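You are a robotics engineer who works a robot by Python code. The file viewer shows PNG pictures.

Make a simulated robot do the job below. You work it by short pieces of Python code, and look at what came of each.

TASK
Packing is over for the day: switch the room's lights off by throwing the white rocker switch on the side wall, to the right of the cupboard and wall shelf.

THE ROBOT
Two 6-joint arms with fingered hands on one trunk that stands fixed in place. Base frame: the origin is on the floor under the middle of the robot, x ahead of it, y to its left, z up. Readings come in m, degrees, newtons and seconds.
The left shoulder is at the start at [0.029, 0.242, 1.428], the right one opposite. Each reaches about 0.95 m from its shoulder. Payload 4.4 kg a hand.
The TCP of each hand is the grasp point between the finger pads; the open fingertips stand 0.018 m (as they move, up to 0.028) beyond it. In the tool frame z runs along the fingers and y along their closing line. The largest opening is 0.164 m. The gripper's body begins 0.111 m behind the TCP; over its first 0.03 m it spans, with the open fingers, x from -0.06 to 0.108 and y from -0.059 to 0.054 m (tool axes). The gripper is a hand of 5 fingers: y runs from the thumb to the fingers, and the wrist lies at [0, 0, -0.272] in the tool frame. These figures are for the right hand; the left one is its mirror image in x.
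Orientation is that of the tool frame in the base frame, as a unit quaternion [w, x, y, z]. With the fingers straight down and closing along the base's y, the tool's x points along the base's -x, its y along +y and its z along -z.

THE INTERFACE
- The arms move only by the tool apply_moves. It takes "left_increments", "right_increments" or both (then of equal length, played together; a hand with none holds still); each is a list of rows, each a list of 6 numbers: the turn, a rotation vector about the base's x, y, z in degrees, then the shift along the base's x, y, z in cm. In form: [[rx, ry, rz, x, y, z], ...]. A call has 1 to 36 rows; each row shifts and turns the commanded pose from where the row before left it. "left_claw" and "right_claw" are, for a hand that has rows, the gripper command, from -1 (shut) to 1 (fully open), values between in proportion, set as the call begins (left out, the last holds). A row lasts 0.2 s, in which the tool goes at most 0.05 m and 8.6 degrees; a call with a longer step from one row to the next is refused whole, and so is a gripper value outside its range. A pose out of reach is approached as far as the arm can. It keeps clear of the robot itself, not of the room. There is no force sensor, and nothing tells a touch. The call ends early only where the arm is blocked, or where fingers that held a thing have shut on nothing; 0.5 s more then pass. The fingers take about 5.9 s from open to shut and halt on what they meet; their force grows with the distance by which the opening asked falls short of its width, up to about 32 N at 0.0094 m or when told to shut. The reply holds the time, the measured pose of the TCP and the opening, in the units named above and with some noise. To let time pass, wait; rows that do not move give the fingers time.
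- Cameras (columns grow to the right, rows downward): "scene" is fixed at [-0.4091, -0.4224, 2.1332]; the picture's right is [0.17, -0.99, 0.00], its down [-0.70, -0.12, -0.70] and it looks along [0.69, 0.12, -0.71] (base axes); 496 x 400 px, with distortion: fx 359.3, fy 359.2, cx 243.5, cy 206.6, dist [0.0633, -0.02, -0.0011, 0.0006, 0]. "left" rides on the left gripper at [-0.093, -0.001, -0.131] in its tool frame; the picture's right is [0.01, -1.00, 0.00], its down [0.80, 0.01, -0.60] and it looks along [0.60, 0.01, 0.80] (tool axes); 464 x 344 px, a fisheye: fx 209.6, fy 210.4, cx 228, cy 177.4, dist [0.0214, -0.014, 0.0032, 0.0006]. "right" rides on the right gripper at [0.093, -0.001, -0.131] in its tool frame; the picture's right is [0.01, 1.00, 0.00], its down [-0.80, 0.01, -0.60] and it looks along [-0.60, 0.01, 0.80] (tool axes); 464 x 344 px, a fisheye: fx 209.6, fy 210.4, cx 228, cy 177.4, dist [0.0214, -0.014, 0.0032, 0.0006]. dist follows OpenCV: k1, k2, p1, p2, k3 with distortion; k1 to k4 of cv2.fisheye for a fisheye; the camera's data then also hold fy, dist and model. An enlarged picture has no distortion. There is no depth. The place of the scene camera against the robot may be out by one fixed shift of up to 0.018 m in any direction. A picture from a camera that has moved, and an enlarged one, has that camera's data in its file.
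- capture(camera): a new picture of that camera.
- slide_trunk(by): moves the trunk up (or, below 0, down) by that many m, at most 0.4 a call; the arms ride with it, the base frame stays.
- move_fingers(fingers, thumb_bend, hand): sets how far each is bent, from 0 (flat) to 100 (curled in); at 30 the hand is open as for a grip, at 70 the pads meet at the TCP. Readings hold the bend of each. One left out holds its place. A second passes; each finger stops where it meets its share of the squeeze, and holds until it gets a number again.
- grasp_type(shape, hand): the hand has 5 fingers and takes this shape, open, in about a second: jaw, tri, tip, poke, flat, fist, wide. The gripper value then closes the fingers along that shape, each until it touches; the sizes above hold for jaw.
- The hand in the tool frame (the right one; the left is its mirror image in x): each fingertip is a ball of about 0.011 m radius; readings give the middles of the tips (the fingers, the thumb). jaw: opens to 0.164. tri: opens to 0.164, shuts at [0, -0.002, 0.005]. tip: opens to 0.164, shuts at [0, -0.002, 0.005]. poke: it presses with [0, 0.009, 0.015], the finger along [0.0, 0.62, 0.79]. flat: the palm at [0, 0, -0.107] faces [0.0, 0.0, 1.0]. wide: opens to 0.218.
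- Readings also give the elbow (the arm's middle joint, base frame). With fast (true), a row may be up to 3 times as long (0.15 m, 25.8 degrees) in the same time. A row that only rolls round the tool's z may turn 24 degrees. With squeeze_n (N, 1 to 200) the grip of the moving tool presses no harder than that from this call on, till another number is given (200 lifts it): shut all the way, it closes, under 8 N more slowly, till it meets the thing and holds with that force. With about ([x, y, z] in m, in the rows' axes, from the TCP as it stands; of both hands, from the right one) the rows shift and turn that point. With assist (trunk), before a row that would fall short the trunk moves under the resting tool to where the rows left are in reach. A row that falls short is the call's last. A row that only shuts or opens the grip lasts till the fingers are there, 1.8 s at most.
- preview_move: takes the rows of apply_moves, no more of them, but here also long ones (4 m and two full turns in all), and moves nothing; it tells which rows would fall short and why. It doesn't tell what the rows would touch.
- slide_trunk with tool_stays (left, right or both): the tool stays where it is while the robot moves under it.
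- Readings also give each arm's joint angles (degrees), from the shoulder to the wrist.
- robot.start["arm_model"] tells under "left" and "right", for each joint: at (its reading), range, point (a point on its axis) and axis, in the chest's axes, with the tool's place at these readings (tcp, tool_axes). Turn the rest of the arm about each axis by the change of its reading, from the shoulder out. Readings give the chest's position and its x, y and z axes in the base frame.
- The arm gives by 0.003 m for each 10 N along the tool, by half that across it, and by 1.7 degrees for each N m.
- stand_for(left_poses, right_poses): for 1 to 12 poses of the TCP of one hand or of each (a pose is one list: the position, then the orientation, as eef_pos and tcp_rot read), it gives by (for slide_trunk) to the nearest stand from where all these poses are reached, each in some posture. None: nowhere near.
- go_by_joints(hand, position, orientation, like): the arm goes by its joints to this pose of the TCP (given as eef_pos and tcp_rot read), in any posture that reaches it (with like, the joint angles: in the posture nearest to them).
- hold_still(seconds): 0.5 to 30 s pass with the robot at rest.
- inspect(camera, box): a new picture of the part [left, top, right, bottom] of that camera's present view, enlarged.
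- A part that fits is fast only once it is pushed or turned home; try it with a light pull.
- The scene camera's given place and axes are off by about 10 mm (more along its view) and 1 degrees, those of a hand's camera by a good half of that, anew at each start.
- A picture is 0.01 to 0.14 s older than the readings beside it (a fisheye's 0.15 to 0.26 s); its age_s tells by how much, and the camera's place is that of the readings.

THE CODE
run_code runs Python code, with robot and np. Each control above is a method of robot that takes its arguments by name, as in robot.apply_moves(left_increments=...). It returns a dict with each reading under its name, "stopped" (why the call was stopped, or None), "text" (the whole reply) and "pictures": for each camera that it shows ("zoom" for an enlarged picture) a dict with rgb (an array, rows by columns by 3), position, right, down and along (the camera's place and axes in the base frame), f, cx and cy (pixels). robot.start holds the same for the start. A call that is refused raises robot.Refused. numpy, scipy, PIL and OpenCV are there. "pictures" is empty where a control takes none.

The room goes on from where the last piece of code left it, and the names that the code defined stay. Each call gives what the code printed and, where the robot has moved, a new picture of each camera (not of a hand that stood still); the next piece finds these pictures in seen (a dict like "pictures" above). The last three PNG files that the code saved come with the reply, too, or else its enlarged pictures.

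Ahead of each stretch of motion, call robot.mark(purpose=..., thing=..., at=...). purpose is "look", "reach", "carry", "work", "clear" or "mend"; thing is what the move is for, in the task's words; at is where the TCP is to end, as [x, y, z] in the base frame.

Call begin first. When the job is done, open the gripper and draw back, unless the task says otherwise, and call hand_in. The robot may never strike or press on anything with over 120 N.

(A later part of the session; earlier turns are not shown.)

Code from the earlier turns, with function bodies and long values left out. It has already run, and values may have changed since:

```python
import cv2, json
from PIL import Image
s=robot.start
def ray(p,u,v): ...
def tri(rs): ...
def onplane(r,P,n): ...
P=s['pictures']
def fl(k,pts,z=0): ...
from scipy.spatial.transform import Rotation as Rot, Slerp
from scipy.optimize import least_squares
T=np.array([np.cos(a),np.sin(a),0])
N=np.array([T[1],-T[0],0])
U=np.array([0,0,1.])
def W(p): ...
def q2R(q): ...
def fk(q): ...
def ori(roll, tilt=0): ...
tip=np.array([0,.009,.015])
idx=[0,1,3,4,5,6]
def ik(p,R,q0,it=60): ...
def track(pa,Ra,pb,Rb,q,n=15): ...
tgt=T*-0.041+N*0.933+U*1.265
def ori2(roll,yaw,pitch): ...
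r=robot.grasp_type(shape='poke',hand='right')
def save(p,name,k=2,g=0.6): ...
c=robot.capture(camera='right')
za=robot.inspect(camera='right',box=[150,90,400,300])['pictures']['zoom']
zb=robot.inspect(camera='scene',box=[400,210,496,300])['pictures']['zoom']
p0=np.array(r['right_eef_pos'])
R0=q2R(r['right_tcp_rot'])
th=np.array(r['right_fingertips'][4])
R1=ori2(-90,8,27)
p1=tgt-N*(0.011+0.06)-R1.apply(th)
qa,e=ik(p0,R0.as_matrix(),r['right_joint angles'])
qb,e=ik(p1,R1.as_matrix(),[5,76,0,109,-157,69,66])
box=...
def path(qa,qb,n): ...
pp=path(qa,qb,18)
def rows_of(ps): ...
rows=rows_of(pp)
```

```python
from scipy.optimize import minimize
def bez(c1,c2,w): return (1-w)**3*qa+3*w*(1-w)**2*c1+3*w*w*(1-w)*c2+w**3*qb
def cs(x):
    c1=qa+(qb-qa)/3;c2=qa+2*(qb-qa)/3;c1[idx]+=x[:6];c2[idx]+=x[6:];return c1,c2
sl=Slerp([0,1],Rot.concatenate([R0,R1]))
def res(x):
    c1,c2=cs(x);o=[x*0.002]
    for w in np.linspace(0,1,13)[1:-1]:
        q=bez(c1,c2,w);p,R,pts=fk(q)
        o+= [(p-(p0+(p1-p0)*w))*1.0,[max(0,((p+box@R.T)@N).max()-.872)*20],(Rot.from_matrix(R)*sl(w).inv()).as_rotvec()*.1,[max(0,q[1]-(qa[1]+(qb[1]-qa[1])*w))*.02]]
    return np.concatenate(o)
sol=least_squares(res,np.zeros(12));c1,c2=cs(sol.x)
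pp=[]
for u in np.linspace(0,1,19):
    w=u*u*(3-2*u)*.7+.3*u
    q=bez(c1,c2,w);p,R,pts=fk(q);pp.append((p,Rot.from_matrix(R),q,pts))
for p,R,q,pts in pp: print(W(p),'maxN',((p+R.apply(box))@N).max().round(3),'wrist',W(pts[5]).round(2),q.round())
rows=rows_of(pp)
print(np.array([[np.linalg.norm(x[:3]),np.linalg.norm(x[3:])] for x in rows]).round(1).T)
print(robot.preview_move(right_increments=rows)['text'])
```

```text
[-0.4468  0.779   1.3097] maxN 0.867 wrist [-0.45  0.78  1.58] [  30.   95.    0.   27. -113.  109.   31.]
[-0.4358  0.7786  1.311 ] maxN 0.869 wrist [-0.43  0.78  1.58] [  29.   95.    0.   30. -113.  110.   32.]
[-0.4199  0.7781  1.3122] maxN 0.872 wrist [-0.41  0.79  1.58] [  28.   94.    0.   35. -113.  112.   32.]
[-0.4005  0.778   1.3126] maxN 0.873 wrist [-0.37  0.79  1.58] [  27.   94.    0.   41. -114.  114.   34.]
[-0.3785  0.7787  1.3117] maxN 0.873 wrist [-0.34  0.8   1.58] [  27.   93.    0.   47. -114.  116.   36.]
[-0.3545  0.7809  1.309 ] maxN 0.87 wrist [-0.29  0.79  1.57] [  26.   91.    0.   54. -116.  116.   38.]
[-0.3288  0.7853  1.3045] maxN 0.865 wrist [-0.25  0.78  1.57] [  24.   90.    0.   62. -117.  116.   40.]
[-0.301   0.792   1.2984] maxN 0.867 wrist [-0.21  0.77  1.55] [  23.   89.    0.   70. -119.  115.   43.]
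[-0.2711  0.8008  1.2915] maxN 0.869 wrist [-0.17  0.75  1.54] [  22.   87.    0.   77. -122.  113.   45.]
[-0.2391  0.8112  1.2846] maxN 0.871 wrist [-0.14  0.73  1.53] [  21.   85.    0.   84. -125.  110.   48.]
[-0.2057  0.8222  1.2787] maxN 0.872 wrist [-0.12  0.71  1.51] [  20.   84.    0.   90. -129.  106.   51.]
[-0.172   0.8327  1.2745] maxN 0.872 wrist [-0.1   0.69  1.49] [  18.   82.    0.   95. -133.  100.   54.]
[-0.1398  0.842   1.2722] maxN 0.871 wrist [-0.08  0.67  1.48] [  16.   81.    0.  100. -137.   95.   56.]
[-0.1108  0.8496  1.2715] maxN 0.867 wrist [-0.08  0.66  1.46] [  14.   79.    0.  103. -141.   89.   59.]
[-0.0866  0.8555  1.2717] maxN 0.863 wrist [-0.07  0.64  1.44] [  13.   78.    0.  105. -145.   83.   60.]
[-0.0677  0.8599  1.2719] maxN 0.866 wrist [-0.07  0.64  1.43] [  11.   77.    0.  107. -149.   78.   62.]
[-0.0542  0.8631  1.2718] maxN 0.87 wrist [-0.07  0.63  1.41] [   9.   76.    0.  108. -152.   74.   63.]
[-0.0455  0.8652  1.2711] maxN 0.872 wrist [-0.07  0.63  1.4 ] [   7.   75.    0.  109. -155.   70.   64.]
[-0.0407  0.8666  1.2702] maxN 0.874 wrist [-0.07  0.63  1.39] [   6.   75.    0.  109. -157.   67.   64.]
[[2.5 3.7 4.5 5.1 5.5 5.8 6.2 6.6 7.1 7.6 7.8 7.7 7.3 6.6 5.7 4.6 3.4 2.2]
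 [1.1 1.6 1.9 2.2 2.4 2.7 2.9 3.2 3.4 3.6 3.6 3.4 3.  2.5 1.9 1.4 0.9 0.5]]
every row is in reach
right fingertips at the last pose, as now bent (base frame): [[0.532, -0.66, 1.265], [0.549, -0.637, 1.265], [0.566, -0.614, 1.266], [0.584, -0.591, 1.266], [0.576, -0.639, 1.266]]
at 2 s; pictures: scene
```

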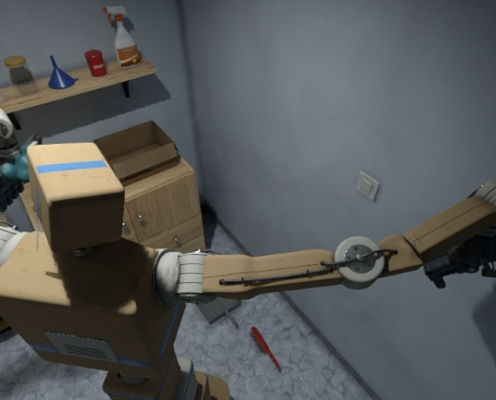

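```python
def res(x):
    c1,c2=cs(x);o=[x*0.002]
    for w in np.linspace(0,1,13)[1:-1]:
        q=bez(c1,c2,w);p,R,pts=fk(q)
        o+= [(p-(p0+(p1-p0)*w))*1.0,[max(0,((p+box@R.T)@N).max()-.878)*20],(Rot.from_matrix(R)*sl(w).inv()).as_rotvec()*.1,[max(0,q[1]-(qa[1]+(qb[1]-qa[1])*w))*.02,max(0,q[5]-110)*.1]]
    return np.concatenate(o)
sol=least_squares(res,sol.x);c1,c2=cs(sol.x)
pp=[]
for u in np.linspace(0,1,19):
    w=u*u*(3-2*u)*.7+.3*u
    q=bez(c1,c2,w);p,R,pts=fk(q);pp.append((p,Rot.from_matrix(R),q,pts))
for p,R,q,pts in pp: print(W(p),'maxN',((p+R.apply(box))@N).max().round(3),'wrist',W(pts[5]).round(2),q.round())
rows=rows_of(pp)
print(np.array([[np.linalg.norm(x[:3]),np.linalg.norm(x[3:])] for x in rows]).round(1).T)
print(robot.preview_move(right_increments=rows)['text'])
```

```text
[-0.4468  0.779   1.3097] maxN 0.867 wrist [-0.45  0.78  1.58] [  30.   95.    0.   27. -113.  109.   31.]
[-0.4375  0.7825  1.3088] maxN 0.871 wrist [-0.43  0.78  1.58] [  28.   95.    0.   30. -112.  109.   31.]
[-0.4231  0.7869  1.3067] maxN 0.875 wrist [-0.41  0.79  1.58] [  27.   95.    0.   35. -112.  110.   32.]
[-0.4039  0.7913  1.3027] maxN 0.878 wrist [-0.37  0.79  1.57] [  25.   94.    0.   41. -112.  110.   33.]
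[-0.3809  0.7953  1.297 ] maxN 0.879 wrist [-0.34  0.8   1.57] [  23.   93.    0.   48. -112.  110.   34.]
[-0.355   0.7987  1.2901] maxN 0.879 wrist [-0.3   0.79  1.56] [  22.   92.    0.   55. -113.  110.   36.]
[-0.327   0.8022  1.283 ] maxN 0.878 wrist [-0.26  0.79  1.55] [  21.   90.    0.   62. -114.  110.   39.]
[-0.2977  0.8066  1.2768] maxN 0.877 wrist [-0.22  0.77  1.53] [  20.   89.    0.   70. -117.  109.   41.]
[-0.2672  0.8125  1.2723] maxN 0.877 wrist [-0.18  0.75  1.52] [  19.   87.    0.   77. -120.  108.   44.]
[-0.236   0.8202  1.27  ] maxN 0.877 wrist [-0.15  0.73  1.51] [  19.   86.    0.   83. -123.  105.   48.]
[-0.2046  0.8292  1.2701] maxN 0.878 wrist [-0.12  0.71  1.5 ] [  18.   84.    0.   89. -128.  102.   51.]
[-0.1735  0.8388  1.2722] maxN 0.878 wrist [-0.1   0.69  1.49] [  18.   82.    0.   94. -132.   99.   54.]
[-0.1439  0.8481  1.2752] maxN 0.877 wrist [-0.09  0.68  1.48] [  17.   81.    0.   98. -137.   94.   57.]
[-0.1167  0.8559  1.2781] maxN 0.875 wrist [-0.08  0.66  1.46] [  15.   79.    0.  102. -141.   90.   59.]
[-0.0929  0.8618  1.2798] maxN 0.871 wrist [-0.07  0.65  1.45] [  14.   78.    0.  104. -146.   84.   61.]
[-0.0733  0.8655  1.2794] maxN 0.871 wrist [-0.07  0.64  1.43] [  12.   77.    0.  106. -150.   79.   62.]
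[-0.0581  0.867   1.2771] maxN 0.874 wrist [-0.07  0.63  1.42] [  10.   76.    0.  108. -153.   74.   63.]
[-0.0473  0.8671  1.2736] maxN 0.874 wrist [-0.07  0.63  1.4 ] [   8.   75.    0.  108. -155.   70.   64.]
[-0.0407  0.8666  1.2702] maxN 0.874 wrist [-0.07  0.63  1.39] [   6.   75.    0.  109. -157.   67.   64.]
[[2.8 4.  4.8 5.3 5.5 5.5 5.6 5.8 6.3 6.8 7.2 7.3 7.  6.5 5.7 4.7 3.6 2.4]
 [1.  1.5 2.  2.4 2.7 2.9 3.  3.1 3.2 3.3 3.3 3.1 2.8 2.5 2.  1.5 1.1 0.7]]
every row is in reach
right fingertips at the last pose, as now bent (base frame): [[0.532, -0.66, 1.265], [0.549, -0.637, 1.266], [0.566, -0.614, 1.266], [0.584, -0.591, 1.266], [0.576, -0.639, 1.266]]
at 2 s; pictures: scene
```

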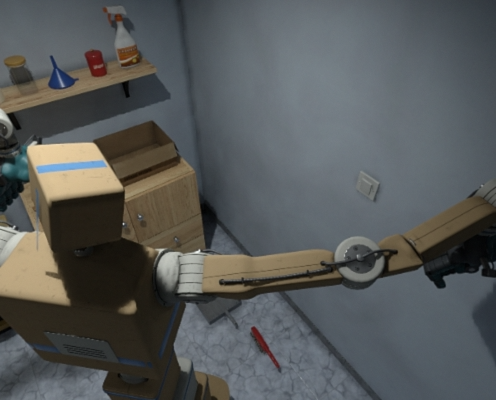

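```python
Z2b=robot.inspect(camera='right',box=[270,260,315,300])['pictures']['zoom']
robot.mark(purpose='reach',thing='white rocker switch',at=p1.round(3).tolist())
r=robot.apply_moves(right_increments=rows)
print(r['stopped'],r['text'])
```

```text
None t: 6.3
left_eef_pos: [0.2818, 0.3347, 1.3418]
left_tcp_rot: [-0.002, -0.001, 1.0, 0.002]
left_width: 0.1641
left_shape: jaw
left_bend: [30.0, 30.0]
left_fingertips: [[-0.0422, 0.0926, 0.0057], [-0.0145, 0.0931, 0.0057], [0.0138, 0.093, 0.006], [0.043, 0.0924, 0.0058], [0.0003, -0.0969, 0.0035]]
left_joint angles: [24.3, 121.0, 0.0, 133.9, -51.1, 86.7, -46.6]
left_elbow: [0.0233, 0.5421, 1.6136]
right_eef_pos: [0.5802, -0.6415, 1.2719]
right_tcp_rot: [0.232, -0.38, 0.764, -0.467]
right_width: 0.0001
right_shape: poke
right_bend: [77.0, 70.0]
right_fingertips: [[0.0434, 0.0089, -0.032], [0.0141, 0.0086, -0.0319], [-0.0143, 0.0095, -0.0323], [-0.0431, 0.0093, -0.0316], [0.0003, -0.0002, 0.0044]]
right_joint angles: [5.5, 77.2, 0.0, 110.3, -155.8, 67.4, 66.0]
right_elbow: [0.0674, -0.5861, 1.3503]
right joints allow a turn about the tool's z of: [100.0, -230.0]
trunk travel left (down, up): [-0.678, 0.064]
chest position: [0.0053, -0.0015, 1.4263]
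chest axes: [[1.0, 0.0, -0.0044], [0.0, 1.0, 0.001], [0.0044, -0.001, 1.0]]
at 6 s; pictures: scene, right, 015_zoom.png
```

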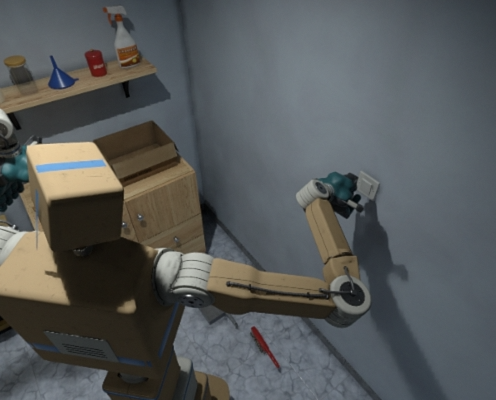

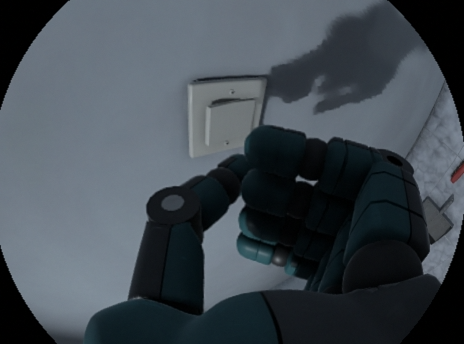

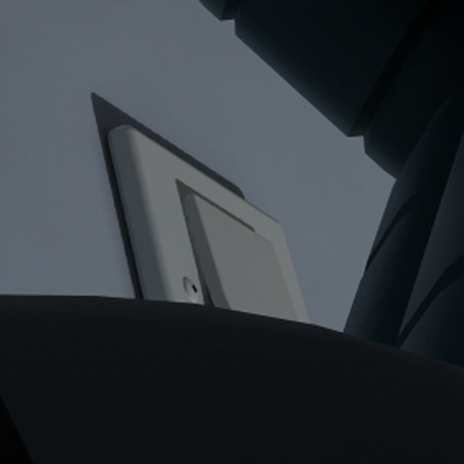

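```python
Z3=robot.inspect(camera='right',box=[175,65,285,175])['pictures']['zoom'];save(Z3,'a.png',2,.6)
Z4=robot.inspect(camera='scene',box=[320,155,400,220])['pictures']['zoom'];save(Z4,'b.png',2,.6)
save(Z2b,'c.png',2,.6)
print({a:b for a,b in Z3.items() if a!='rgb'})
```

```text
{'position': array([ 0.4305, -0.6471,  1.3329]), 'right': array([-0.3735,  0.2632, -0.8895]), 'down': array([0.0532, 0.9634, 0.2628]), 'along': array([ 0.9261,  0.0509, -0.3738]), 'f': 782.7, 'cx': 223.0, 'cy': 472.9, 'age_s': 0.175}
at 6 s; pictures: a.png, b.png, c.png
```

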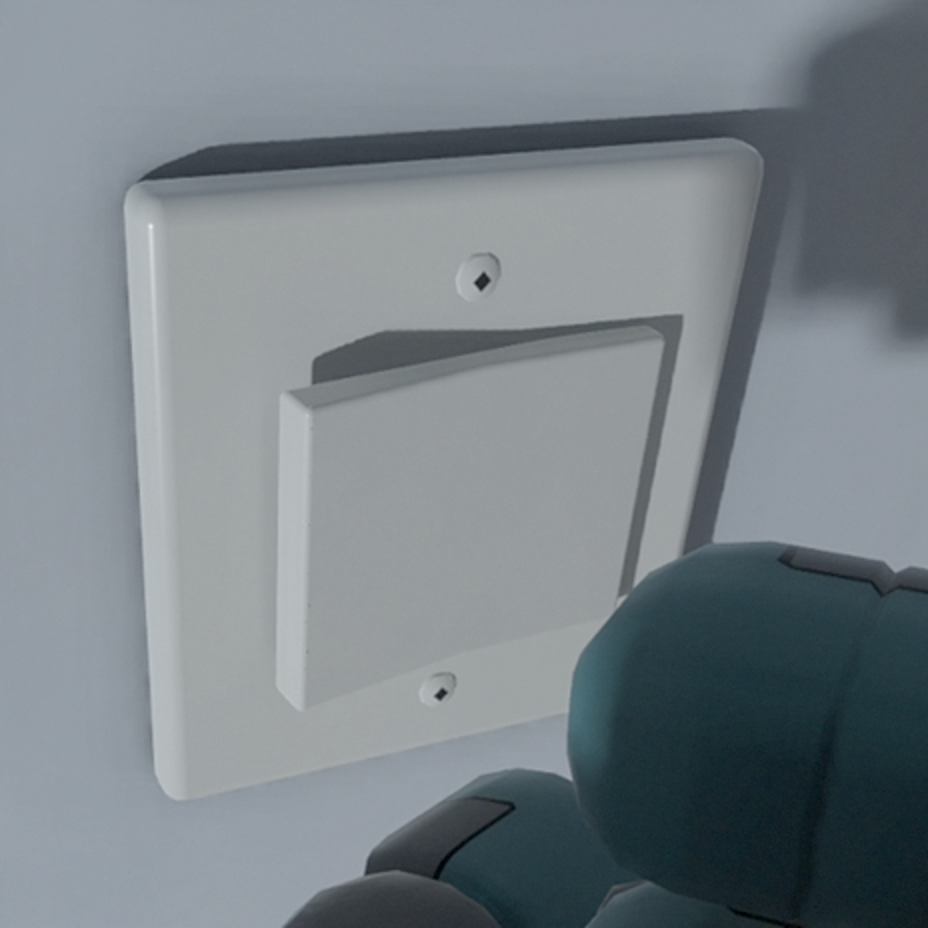

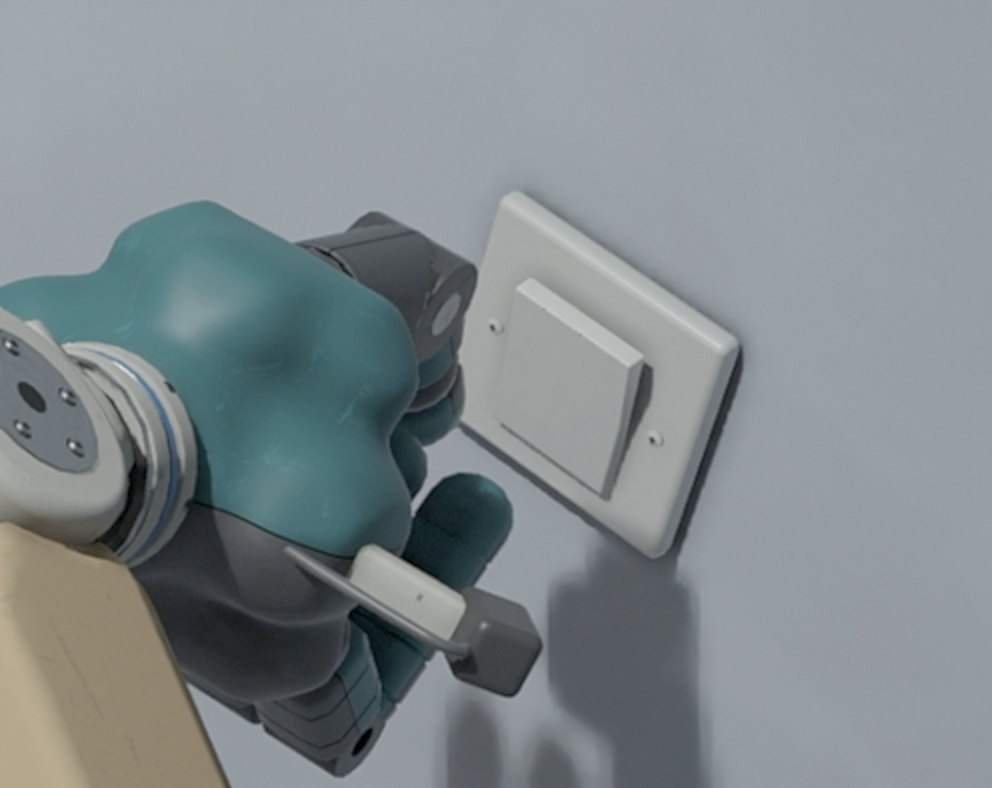

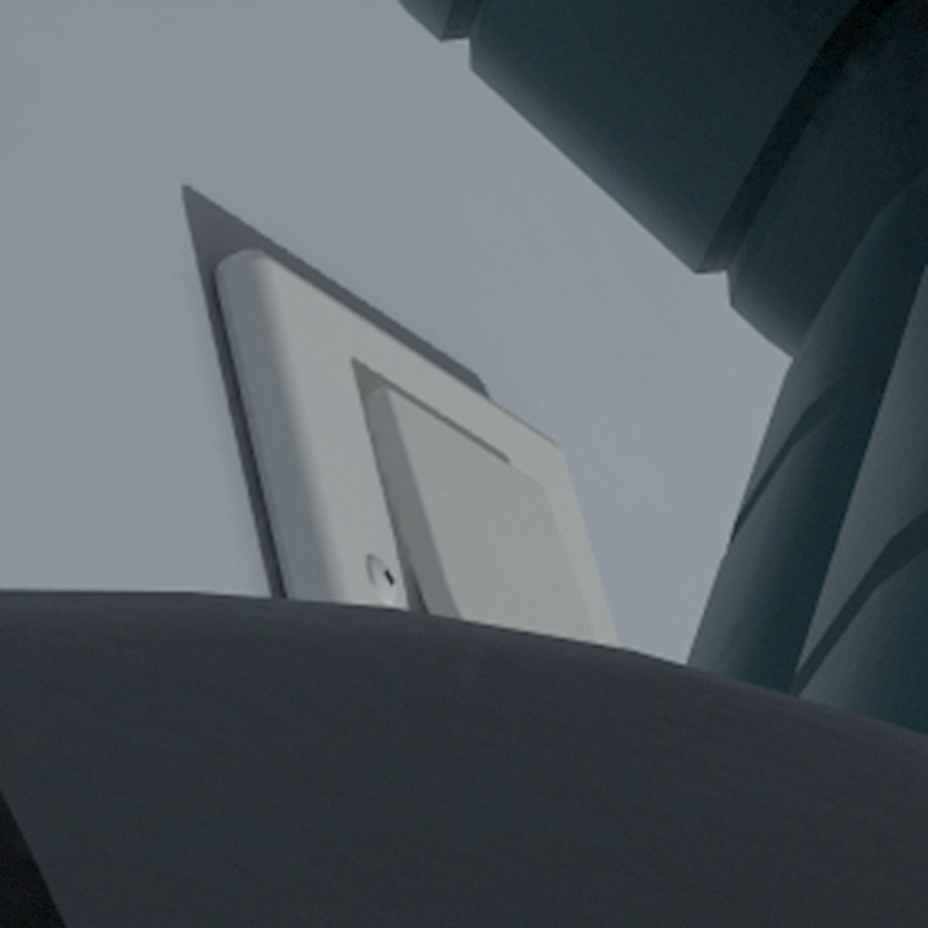

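```python
def r2(p,u,v): return ray(p,(u+.5)/2-.5,(v+.5)/2-.5)
def proj2(p,X):
    d=X-p['position'];return (np.array([d@p['right'],d@p['down']])/(d@p['along'])*p['f']+[p['cx'],p['cy']]+.5)*2-.5, 2*p['f']*.011/(d@p['along'])
F={'screwR':[(Z3,482,282),(Z4,654,440),(Z2b,390,577)],'screwL':[(Z3,441,693),(Z4,493,328)],'rTR':[(Z3,311,407),(Z4,630,366)],'rTL':[(Z3,303,709),(Z4,517,290)],'rBR':[(Z3,662,337),(Z4,601,492),(Z2b,385,390)],'rBL':[(Z3,615,613),(Z4,499,419),(Z2b,541,483)]}
for k,v in F.items():
    X,e=tri([r2(*a) for a in v[:2]]);print(k,'hand+scene',W(X),np.round(e,4))
    if len(v)>2:
        X,e=tri([r2(*v[0]),r2(*v[2])]);print(k,'hand+hand',W(X),np.round(e,4))
p=np.array(r['right_eef_pos']);R=q2R(r['right_tcp_rot']);tips=p+R.apply(r['right_fingertips'])
for t in tips: print(W(t))
for Z,nm in[(Z3,'a.png'),(Z4,'b.png')]:
    im=np.array(Image.open(nm))
    for t in tips:
        uv,rr=proj2(Z,t);cv2.circle(im,tuple(int(x) for x in uv),int(rr),(255,0,0),1)
    Image.fromarray(im).save('o'+nm)
```

```text
screwR hand+scene [-0.0468  0.9903  1.2024] [0.0018 0.0018]
screwR hand+hand [-0.0735  0.9343  1.2407] [0.0056 0.0056]
screwL hand+scene [0.0132 0.9709 1.2164] [0.0037 0.0037]
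rTR hand+scene [-0.0416  0.9691  1.2417] [0.0005 0.0005]
rTL hand+scene [-2.000e-04  9.571e-01  1.249e+00] [0.003 0.003]
rBR hand+scene [-0.0178  1.0208  1.1412] [0.0017 0.0017]
rBR hand+hand [-0.0652  0.9313  1.2145] [0.0056 0.0056]
rBL hand+scene [0.0071 0.9773 1.1777] [0.0054 0.0054]
rBL hand+hand [-0.0226  0.9318  1.2135] [0.0055 0.0055]
[-0.0864  0.8381  1.2786]
[-0.0574  0.8341  1.2788]
[-0.0294  0.8293  1.2782]
[-8.000e-04  8.259e-01  1.278e+00]
[-0.0385  0.8681  1.2701]
at 6 s; pictures: oa.png, ob.png
```

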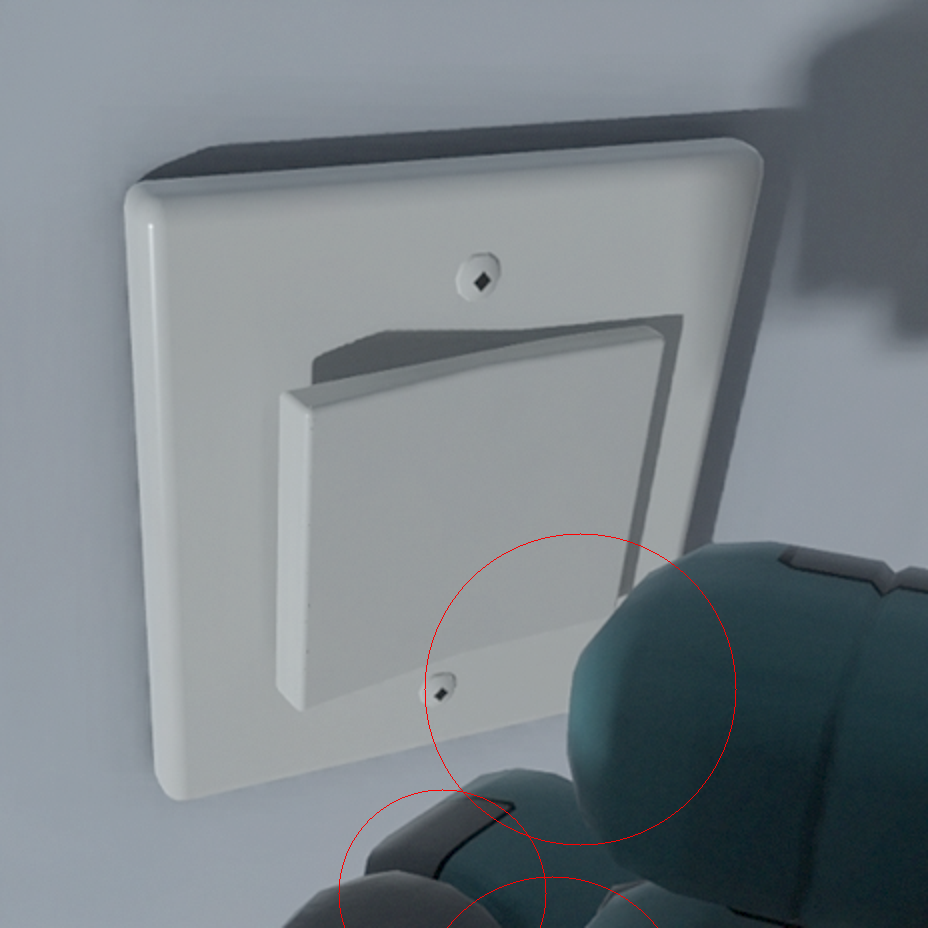

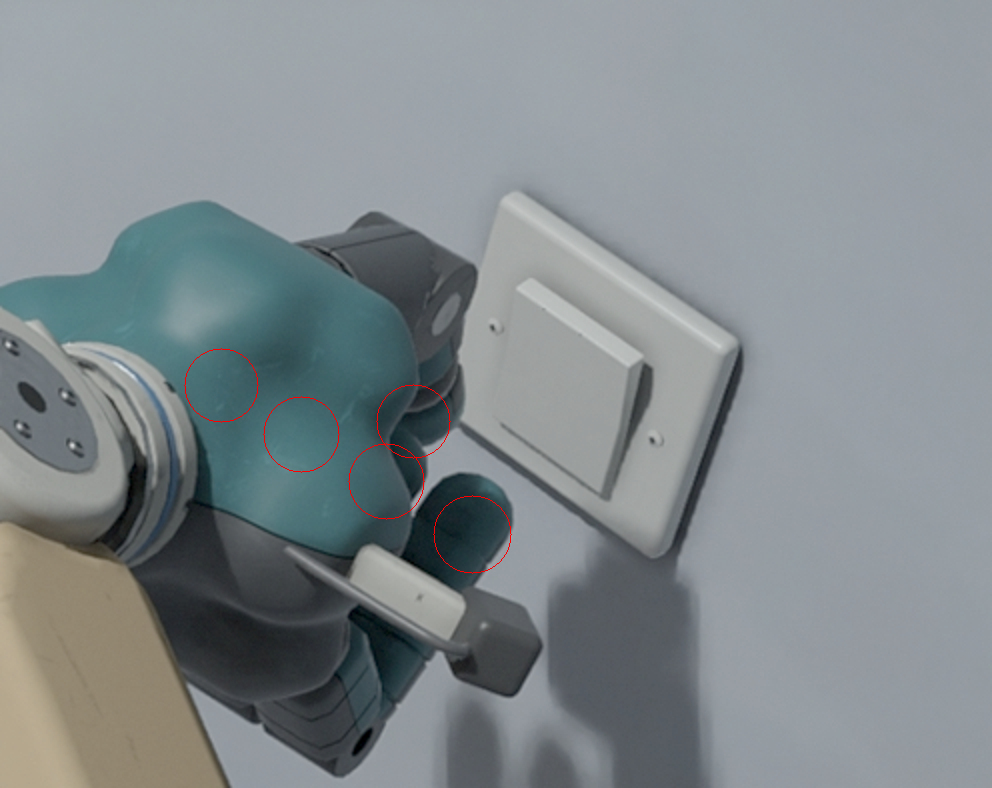

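```python
def loc(p,u,v,k):
    o,d=ray(p,(u+.5)/k-.5,(v+.5)/k-.5);M=np.c_[p['right'],p['down'],p['along']];return o,M,np.linalg.solve(M,d)
tips0=np.array(s['right_eef_pos'])+q2R(s['right_tcp_rot']).apply(s['right_fingertips'])
obs=[]  # cam, (o,M,d), point key or xyz, sigma(m)
for k,v in F.items():
    for Z,u,w in v: obs.append((1 if Z is Z4 else 0,loc(Z,u,w,2),k,.0004 if Z is Z3 else (.0006 if Z is Z4 else .0015)))
for X,(u,w) in zip(tips0,[(1075,388),(1035,470),(1003,547),(972,612),(381,510)]): obs.append((0,loc(P['right'],u,w,3),X,.002))
obs+=[(0,loc(Z3,725,700,2),tips[0],.0015),(0,loc(Z3,520,872,2),tips[4],.002),(1,loc(Z4,474,511,2),tips[0],.0015),(1,loc(Z4,427,408,2),tips[4],.002)]
G={'b1':[(839,1108),(865,258)],'b2':[(760,984),(920,347)],'d1':[(630,971),(1011,352)],'d2':[(724,910),(938,403)]}
for k,(a_,b_) in G.items():
    obs+=[(1,loc(P['scene'],*a_,3),k,.008),(0,loc(P['right'],*b_,3),k,.008)]
def pts_of(x):
    t,n,z,sw,rw,ht,hb,dt,db,ang=x[12:22]
    TT=Rot.from_rotvec(U*ang).apply(T);NN=Rot.from_rotvec(U*ang).apply(N);c=T*t+N*n+U*z
    D={'screwR':c-TT*sw,'screwL':c+TT*sw,'rTR':c-TT*rw+U*ht-NN*dt,'rTL':c+TT*rw+U*ht-NN*dt,'rBR':c-TT*rw-U*hb-NN*db,'rBL':c+TT*rw-U*hb-NN*db}
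    for i,k in enumerate(G):D[k]=x[22+3*i:25+3*i]
    return D
def res(x):
    D=pts_of(x);o=[x[0:3]/.005,x[3:6]/.008,x[6:9]/.012,x[9:12]/.015,[x[21]/.01],(x[24::3]-.015)/.015]
    for c,(O,M,d),k,sg in obs:
        X=D[k] if isinstance(k,str) else k
        oo=O+M@x[6*c:6*c+3];dd=M@Rot.from_rotvec(x[6*c+3:6*c+6]).apply(d)
        o.append(np.cross(X-oo,dd/np.linalg.norm(dd))/sg)
    return np.concatenate(o)
x0=np.r_[np.zeros(12),-.042,.939,1.25,.031,.021,.026,.026,.008,.002,0,np.concatenate([onplane(ray(P['scene'],v[0][0]/3,v[0][1]/3),[0,0,.015],U) for v in G.values()])]
sol=least_squares(res,x0);x=sol.x;sd=np.sqrt(np.diag(np.linalg.inv(sol.jac.T@sol.jac)))
print(sol.cost,len(sol.fun));print(x[:12].round(4));print(x[12:22].round(4));print(sd[12:22].round(4))
for k,v in pts_of(x).items():print(k,W(v))
print(np.linalg.norm(sol.fun[17:].reshape(-1,3),axis=1).round(1))
cal=x.copy()
```

```text
23.29654660115538 113
[-0.0091 -0.0003 -0.0015  0.0049  0.0044 -0.0092  0.0022 -0.0024 -0.006
 -0.0047 -0.0039  0.0082]
[-0.0436  0.9388  1.2421  0.031   0.0214  0.0268  0.0285  0.0088  0.0013
  0.0089]
[0.0015 0.002  0.0016 0.0004 0.0003 0.0005 0.0006 0.0006 0.0006 0.0073]
screwR [-0.0746  0.9391  1.2421]
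screwL [-0.0126  0.9385  1.2421]
rTR [-0.0651  0.9301  1.2689]
rTL [-0.0223  0.9298  1.2689]
rBR [-0.065   0.9377  1.2136]
rBL [-0.0223  0.9373  1.2136]
b1 [-0.0472  0.6157  0.0205]
b2 [0.2291 0.6385 0.0184]
d1 [0.4089 0.4398 0.0116]
d2 [0.4063 0.6803 0.0094]
[0.2 0.2 0.3 0.4 0.7 1.2 0.9 0.6 0.8 0.7 1.  0.7 0.8 2.5 0.1 2.  0.3 1.6
 2.1 1.1 1.2 1.8 0.4 2.  0.9 0.9 0.4 0.4 0.5 0.6 1.  1.1]
at 6 s; pictures: none, as the robot has not moved
```

```python
cur=tips[4];w0=np.array([cur@T,cur@N,cur[2]])
ns=[.876,.888,.900,.909,.915,.919,.922,.9245,.9268,.9285]
lat=[.2,.55,.85,1,1,1,1,1,1,1]
way=[cur]+[T*(w0[0]+(-.0436-w0[0])*l)+N*n+U*(w0[2]+(1.2605-w0[2])*l) for n,l in zip(ns,lat)]
rows=[[0,0,0]+((b-a)*100).round(3).tolist() for a,b in zip(way[:-1],way[1:])]
robot.mark(purpose='work',thing='white rocker switch',at=(p+way[-1]-cur).round(3).tolist())
r=robot.apply_moves(right_increments=rows)
print(r['stopped'],r['text'])
p=np.array(r['right_eef_pos']);R=q2R(r['right_tcp_rot']);tips=p+R.apply(r['right_fingertips']);print(W(tips[4]))
Z5=robot.inspect(camera='right',box=[165,80,305,220])['pictures']['zoom'];save(Z5,'a.png',2,.5)
Z6=robot.inspect(camera='scene',box=[320,155,400,220])['pictures']['zoom'];save(Z6,'b.png',2,.5)
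```

```text
None t: 9.0
left_eef_pos: [0.2804, 0.3398, 1.3412]
left_tcp_rot: [-0.001, -0.001, 1.0, 0.0]
left_width: 0.1641
left_shape: jaw
left_bend: [30.0, 30.0]
left_fingertips: [[-0.0422, 0.0926, 0.0057], [-0.0145, 0.0931, 0.0057], [0.0138, 0.093, 0.006], [0.043, 0.0924, 0.0058], [0.0003, -0.0969, 0.0035]]
left_joint angles: [23.7, 121.5, 0.0, 133.6, -51.1, 86.2, -47.1]
left_elbow: [0.0213, 0.5406, 1.6161]
right_eef_pos: [0.6153, -0.6849, 1.2652]
right_tcp_rot: [0.235, -0.378, 0.764, -0.468]
right_width: 0.0001
right_shape: poke
right_bend: [77.0, 70.0]
right_fingertips: [[0.0434, 0.0089, -0.032], [0.0141, 0.0086, -0.0319], [-0.0143, 0.0095, -0.0323], [-0.0431, 0.0093, -0.0316], [-0.0011, 0.0034, 0.0017]]
right_joint angles: [12.6, 70.2, 0.0, 97.5, -156.3, 62.4, 54.8]
right_elbow: [0.1006, -0.5724, 1.3169]
right joints allow a turn about the tool's z of: [110.0, -220.0]
trunk travel left (down, up): [-0.678, 0.064]
chest position: [0.0025, 0.0013, 1.4255]
chest axes: [[1.0, -0.0001, -0.0027], [0.0001, 1.0, -0.0007], [0.0027, 0.0007, 1.0]]
[-0.0433  0.9194  1.2614]
at 9 s; pictures: scene, right, left, a.png, b.png
```

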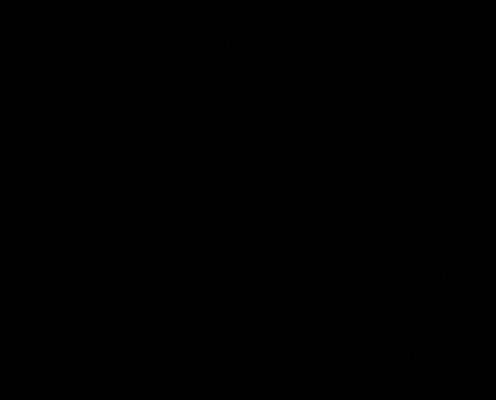

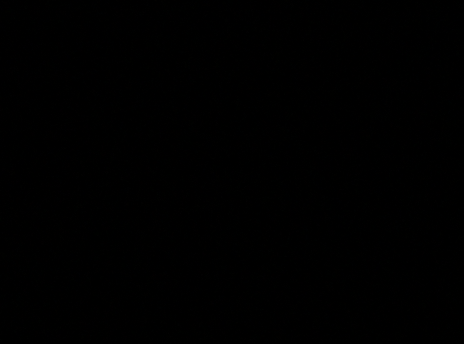

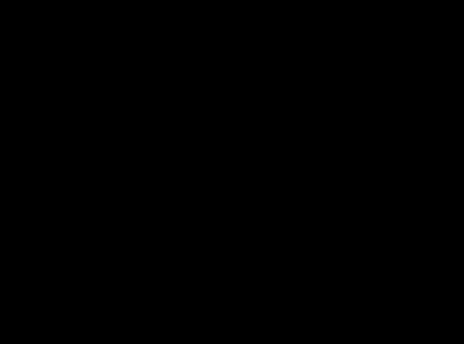

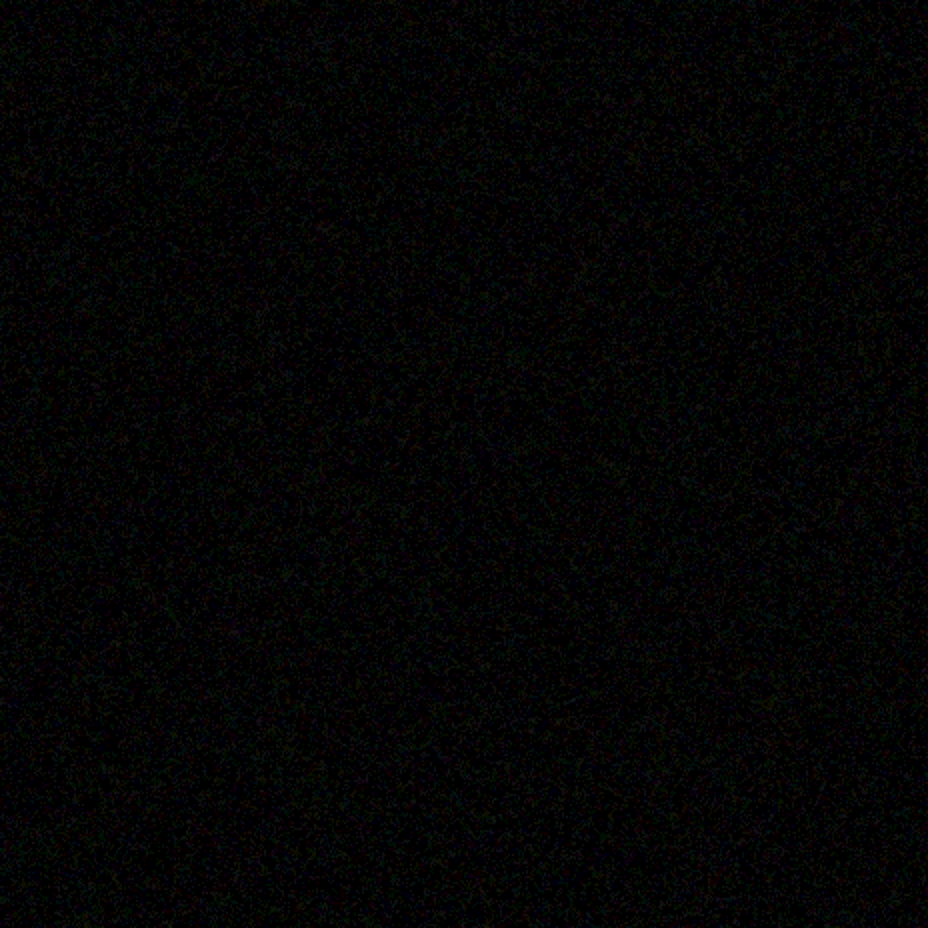

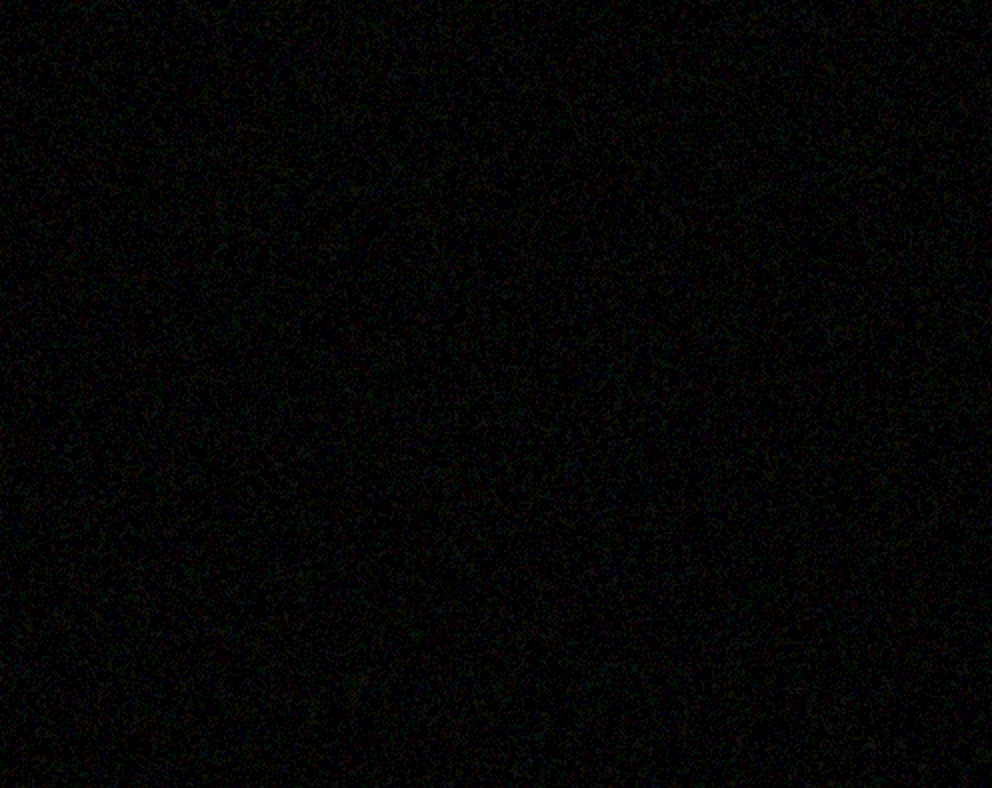

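```python
rows=[[0,0,0]+((-N*a-U*b)*100).round(3).tolist() for a,b in [(.008,0),(.018,0),(.028,.005),(.03,.01),(.024,.01),(.012,.005)]]
end=p+np.array(rows)[:,3:].sum(0)/100
qs,E=track(p,R,end,R,r['right_joint angles'],6);print(qs[-1].round(),E)
pv=robot.preview_move(right_increments=rows)['text'];print(pv)
if pv.startswith('every row') and E<1e-3:
    robot.mark(purpose='clear',thing='white rocker switch',at=end.round(3).tolist())
    r=robot.apply_moves(right_increments=rows,right_claw=1)
    print(r['stopped'],r['text'],W(np.array(r['right_eef_pos'])))
    print({k:v['rgb'].mean() for k,v in r['pictures'].items()})
```

```text
[  -4.   77.    0.  121. -163.   71.   76.] 7.918556506312867e-06
every row is in reach
right fingertips at the last pose, as now bent (base frame): [[0.481, -0.617, 1.239], [0.499, -0.594, 1.239], [0.516, -0.572, 1.239], [0.533, -0.549, 1.239], [0.533, -0.603, 1.228]]
None t: 10.6
left_eef_pos: [0.2812, 0.3362, 1.3408]
left_tcp_rot: [-0.002, -0.001, 1.0, 0.001]
left_width: 0.1641
left_shape: jaw
left_bend: [30.0, 30.0]
left_fingertips: [[-0.0422, 0.0926, 0.0057], [-0.0145, 0.0931, 0.0057], [0.0138, 0.093, 0.006], [0.043, 0.0924, 0.0058], [0.0003, -0.0969, 0.0035]]
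left_joint angles: [24.1, 121.3, 0.0, 133.8, -51.1, 86.4, -46.8]
left_elbow: [0.0211, 0.5459, 1.6166]
right_eef_pos: [0.5336, -0.603, 1.2334]
right_tcp_rot: [0.235, -0.378, 0.763, -0.468]
right_width: 0.0001
right_shape: poke
right_bend: [77.0, 70.0]
right_fingertips: [[0.0434, 0.0089, -0.032], [0.0141, 0.0086, -0.0319], [-0.0143, 0.0095, -0.0323], [-0.0431, 0.0093, -0.0316], [0.0003, -0.0013, 0.004]]
right_joint angles: [-4.4, 77.8, 0.0, 121.2, -163.0, 70.0, 76.8]
right_elbow: [0.0352, -0.5897, 1.3512]
right joints allow a turn about the tool's z of: [90.0, -240.0]
trunk travel left (down, up): [-0.678, 0.064]
chest position: [0.0049, -0.0008, 1.4259]
chest axes: [[1.0, 0.0, -0.004], [0.0, 1.0, 0.0008], [0.004, -0.0008, 1.0]] [-0.0449  0.8039  1.2334]
{}
at 11 s; pictures: scene, right
```

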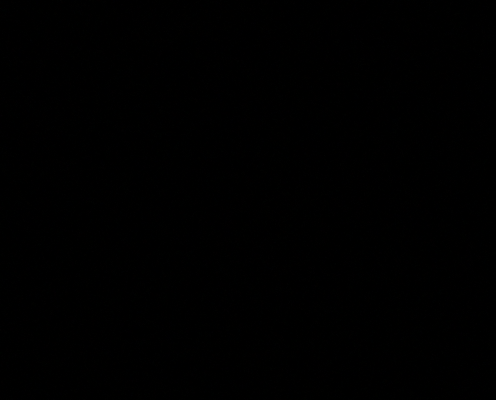

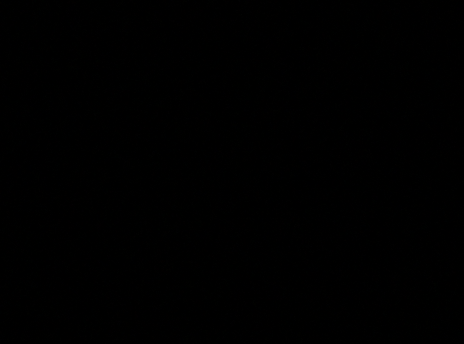

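```python
r=robot.grasp_type(shape='jaw',hand='right')
p=np.array(r['right_eef_pos']);R=q2R(r['right_tcp_rot'])
print(r['stopped'],r['right_width'],((p+R.apply(r['right_fingertips']))@N).round(3))
for k in ['scene','right','left']: print(k,robot.capture(camera=k)['pictures'][k]['rgb'].mean().round(2),'start',P[k]['rgb'].mean().round(1))
```

```text
None 0.1606 [0.778 0.775 0.771 0.767 0.85 ]
scene 0.27 start 87.6
right 0.26 start 66.3
left 0.26 start 52.2
at 12 s; pictures: scene, right
```

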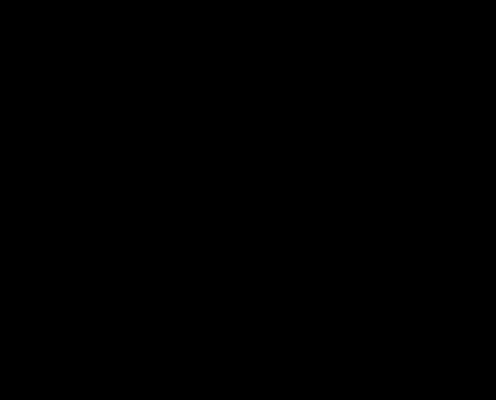

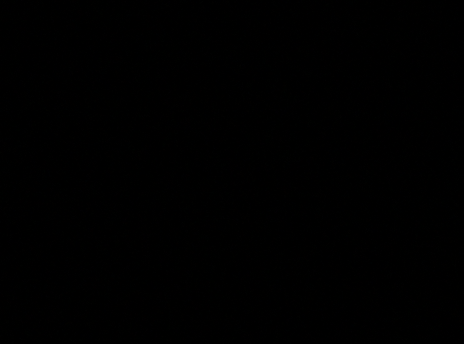

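Request:
hand_in()

```text
Handed in.
```

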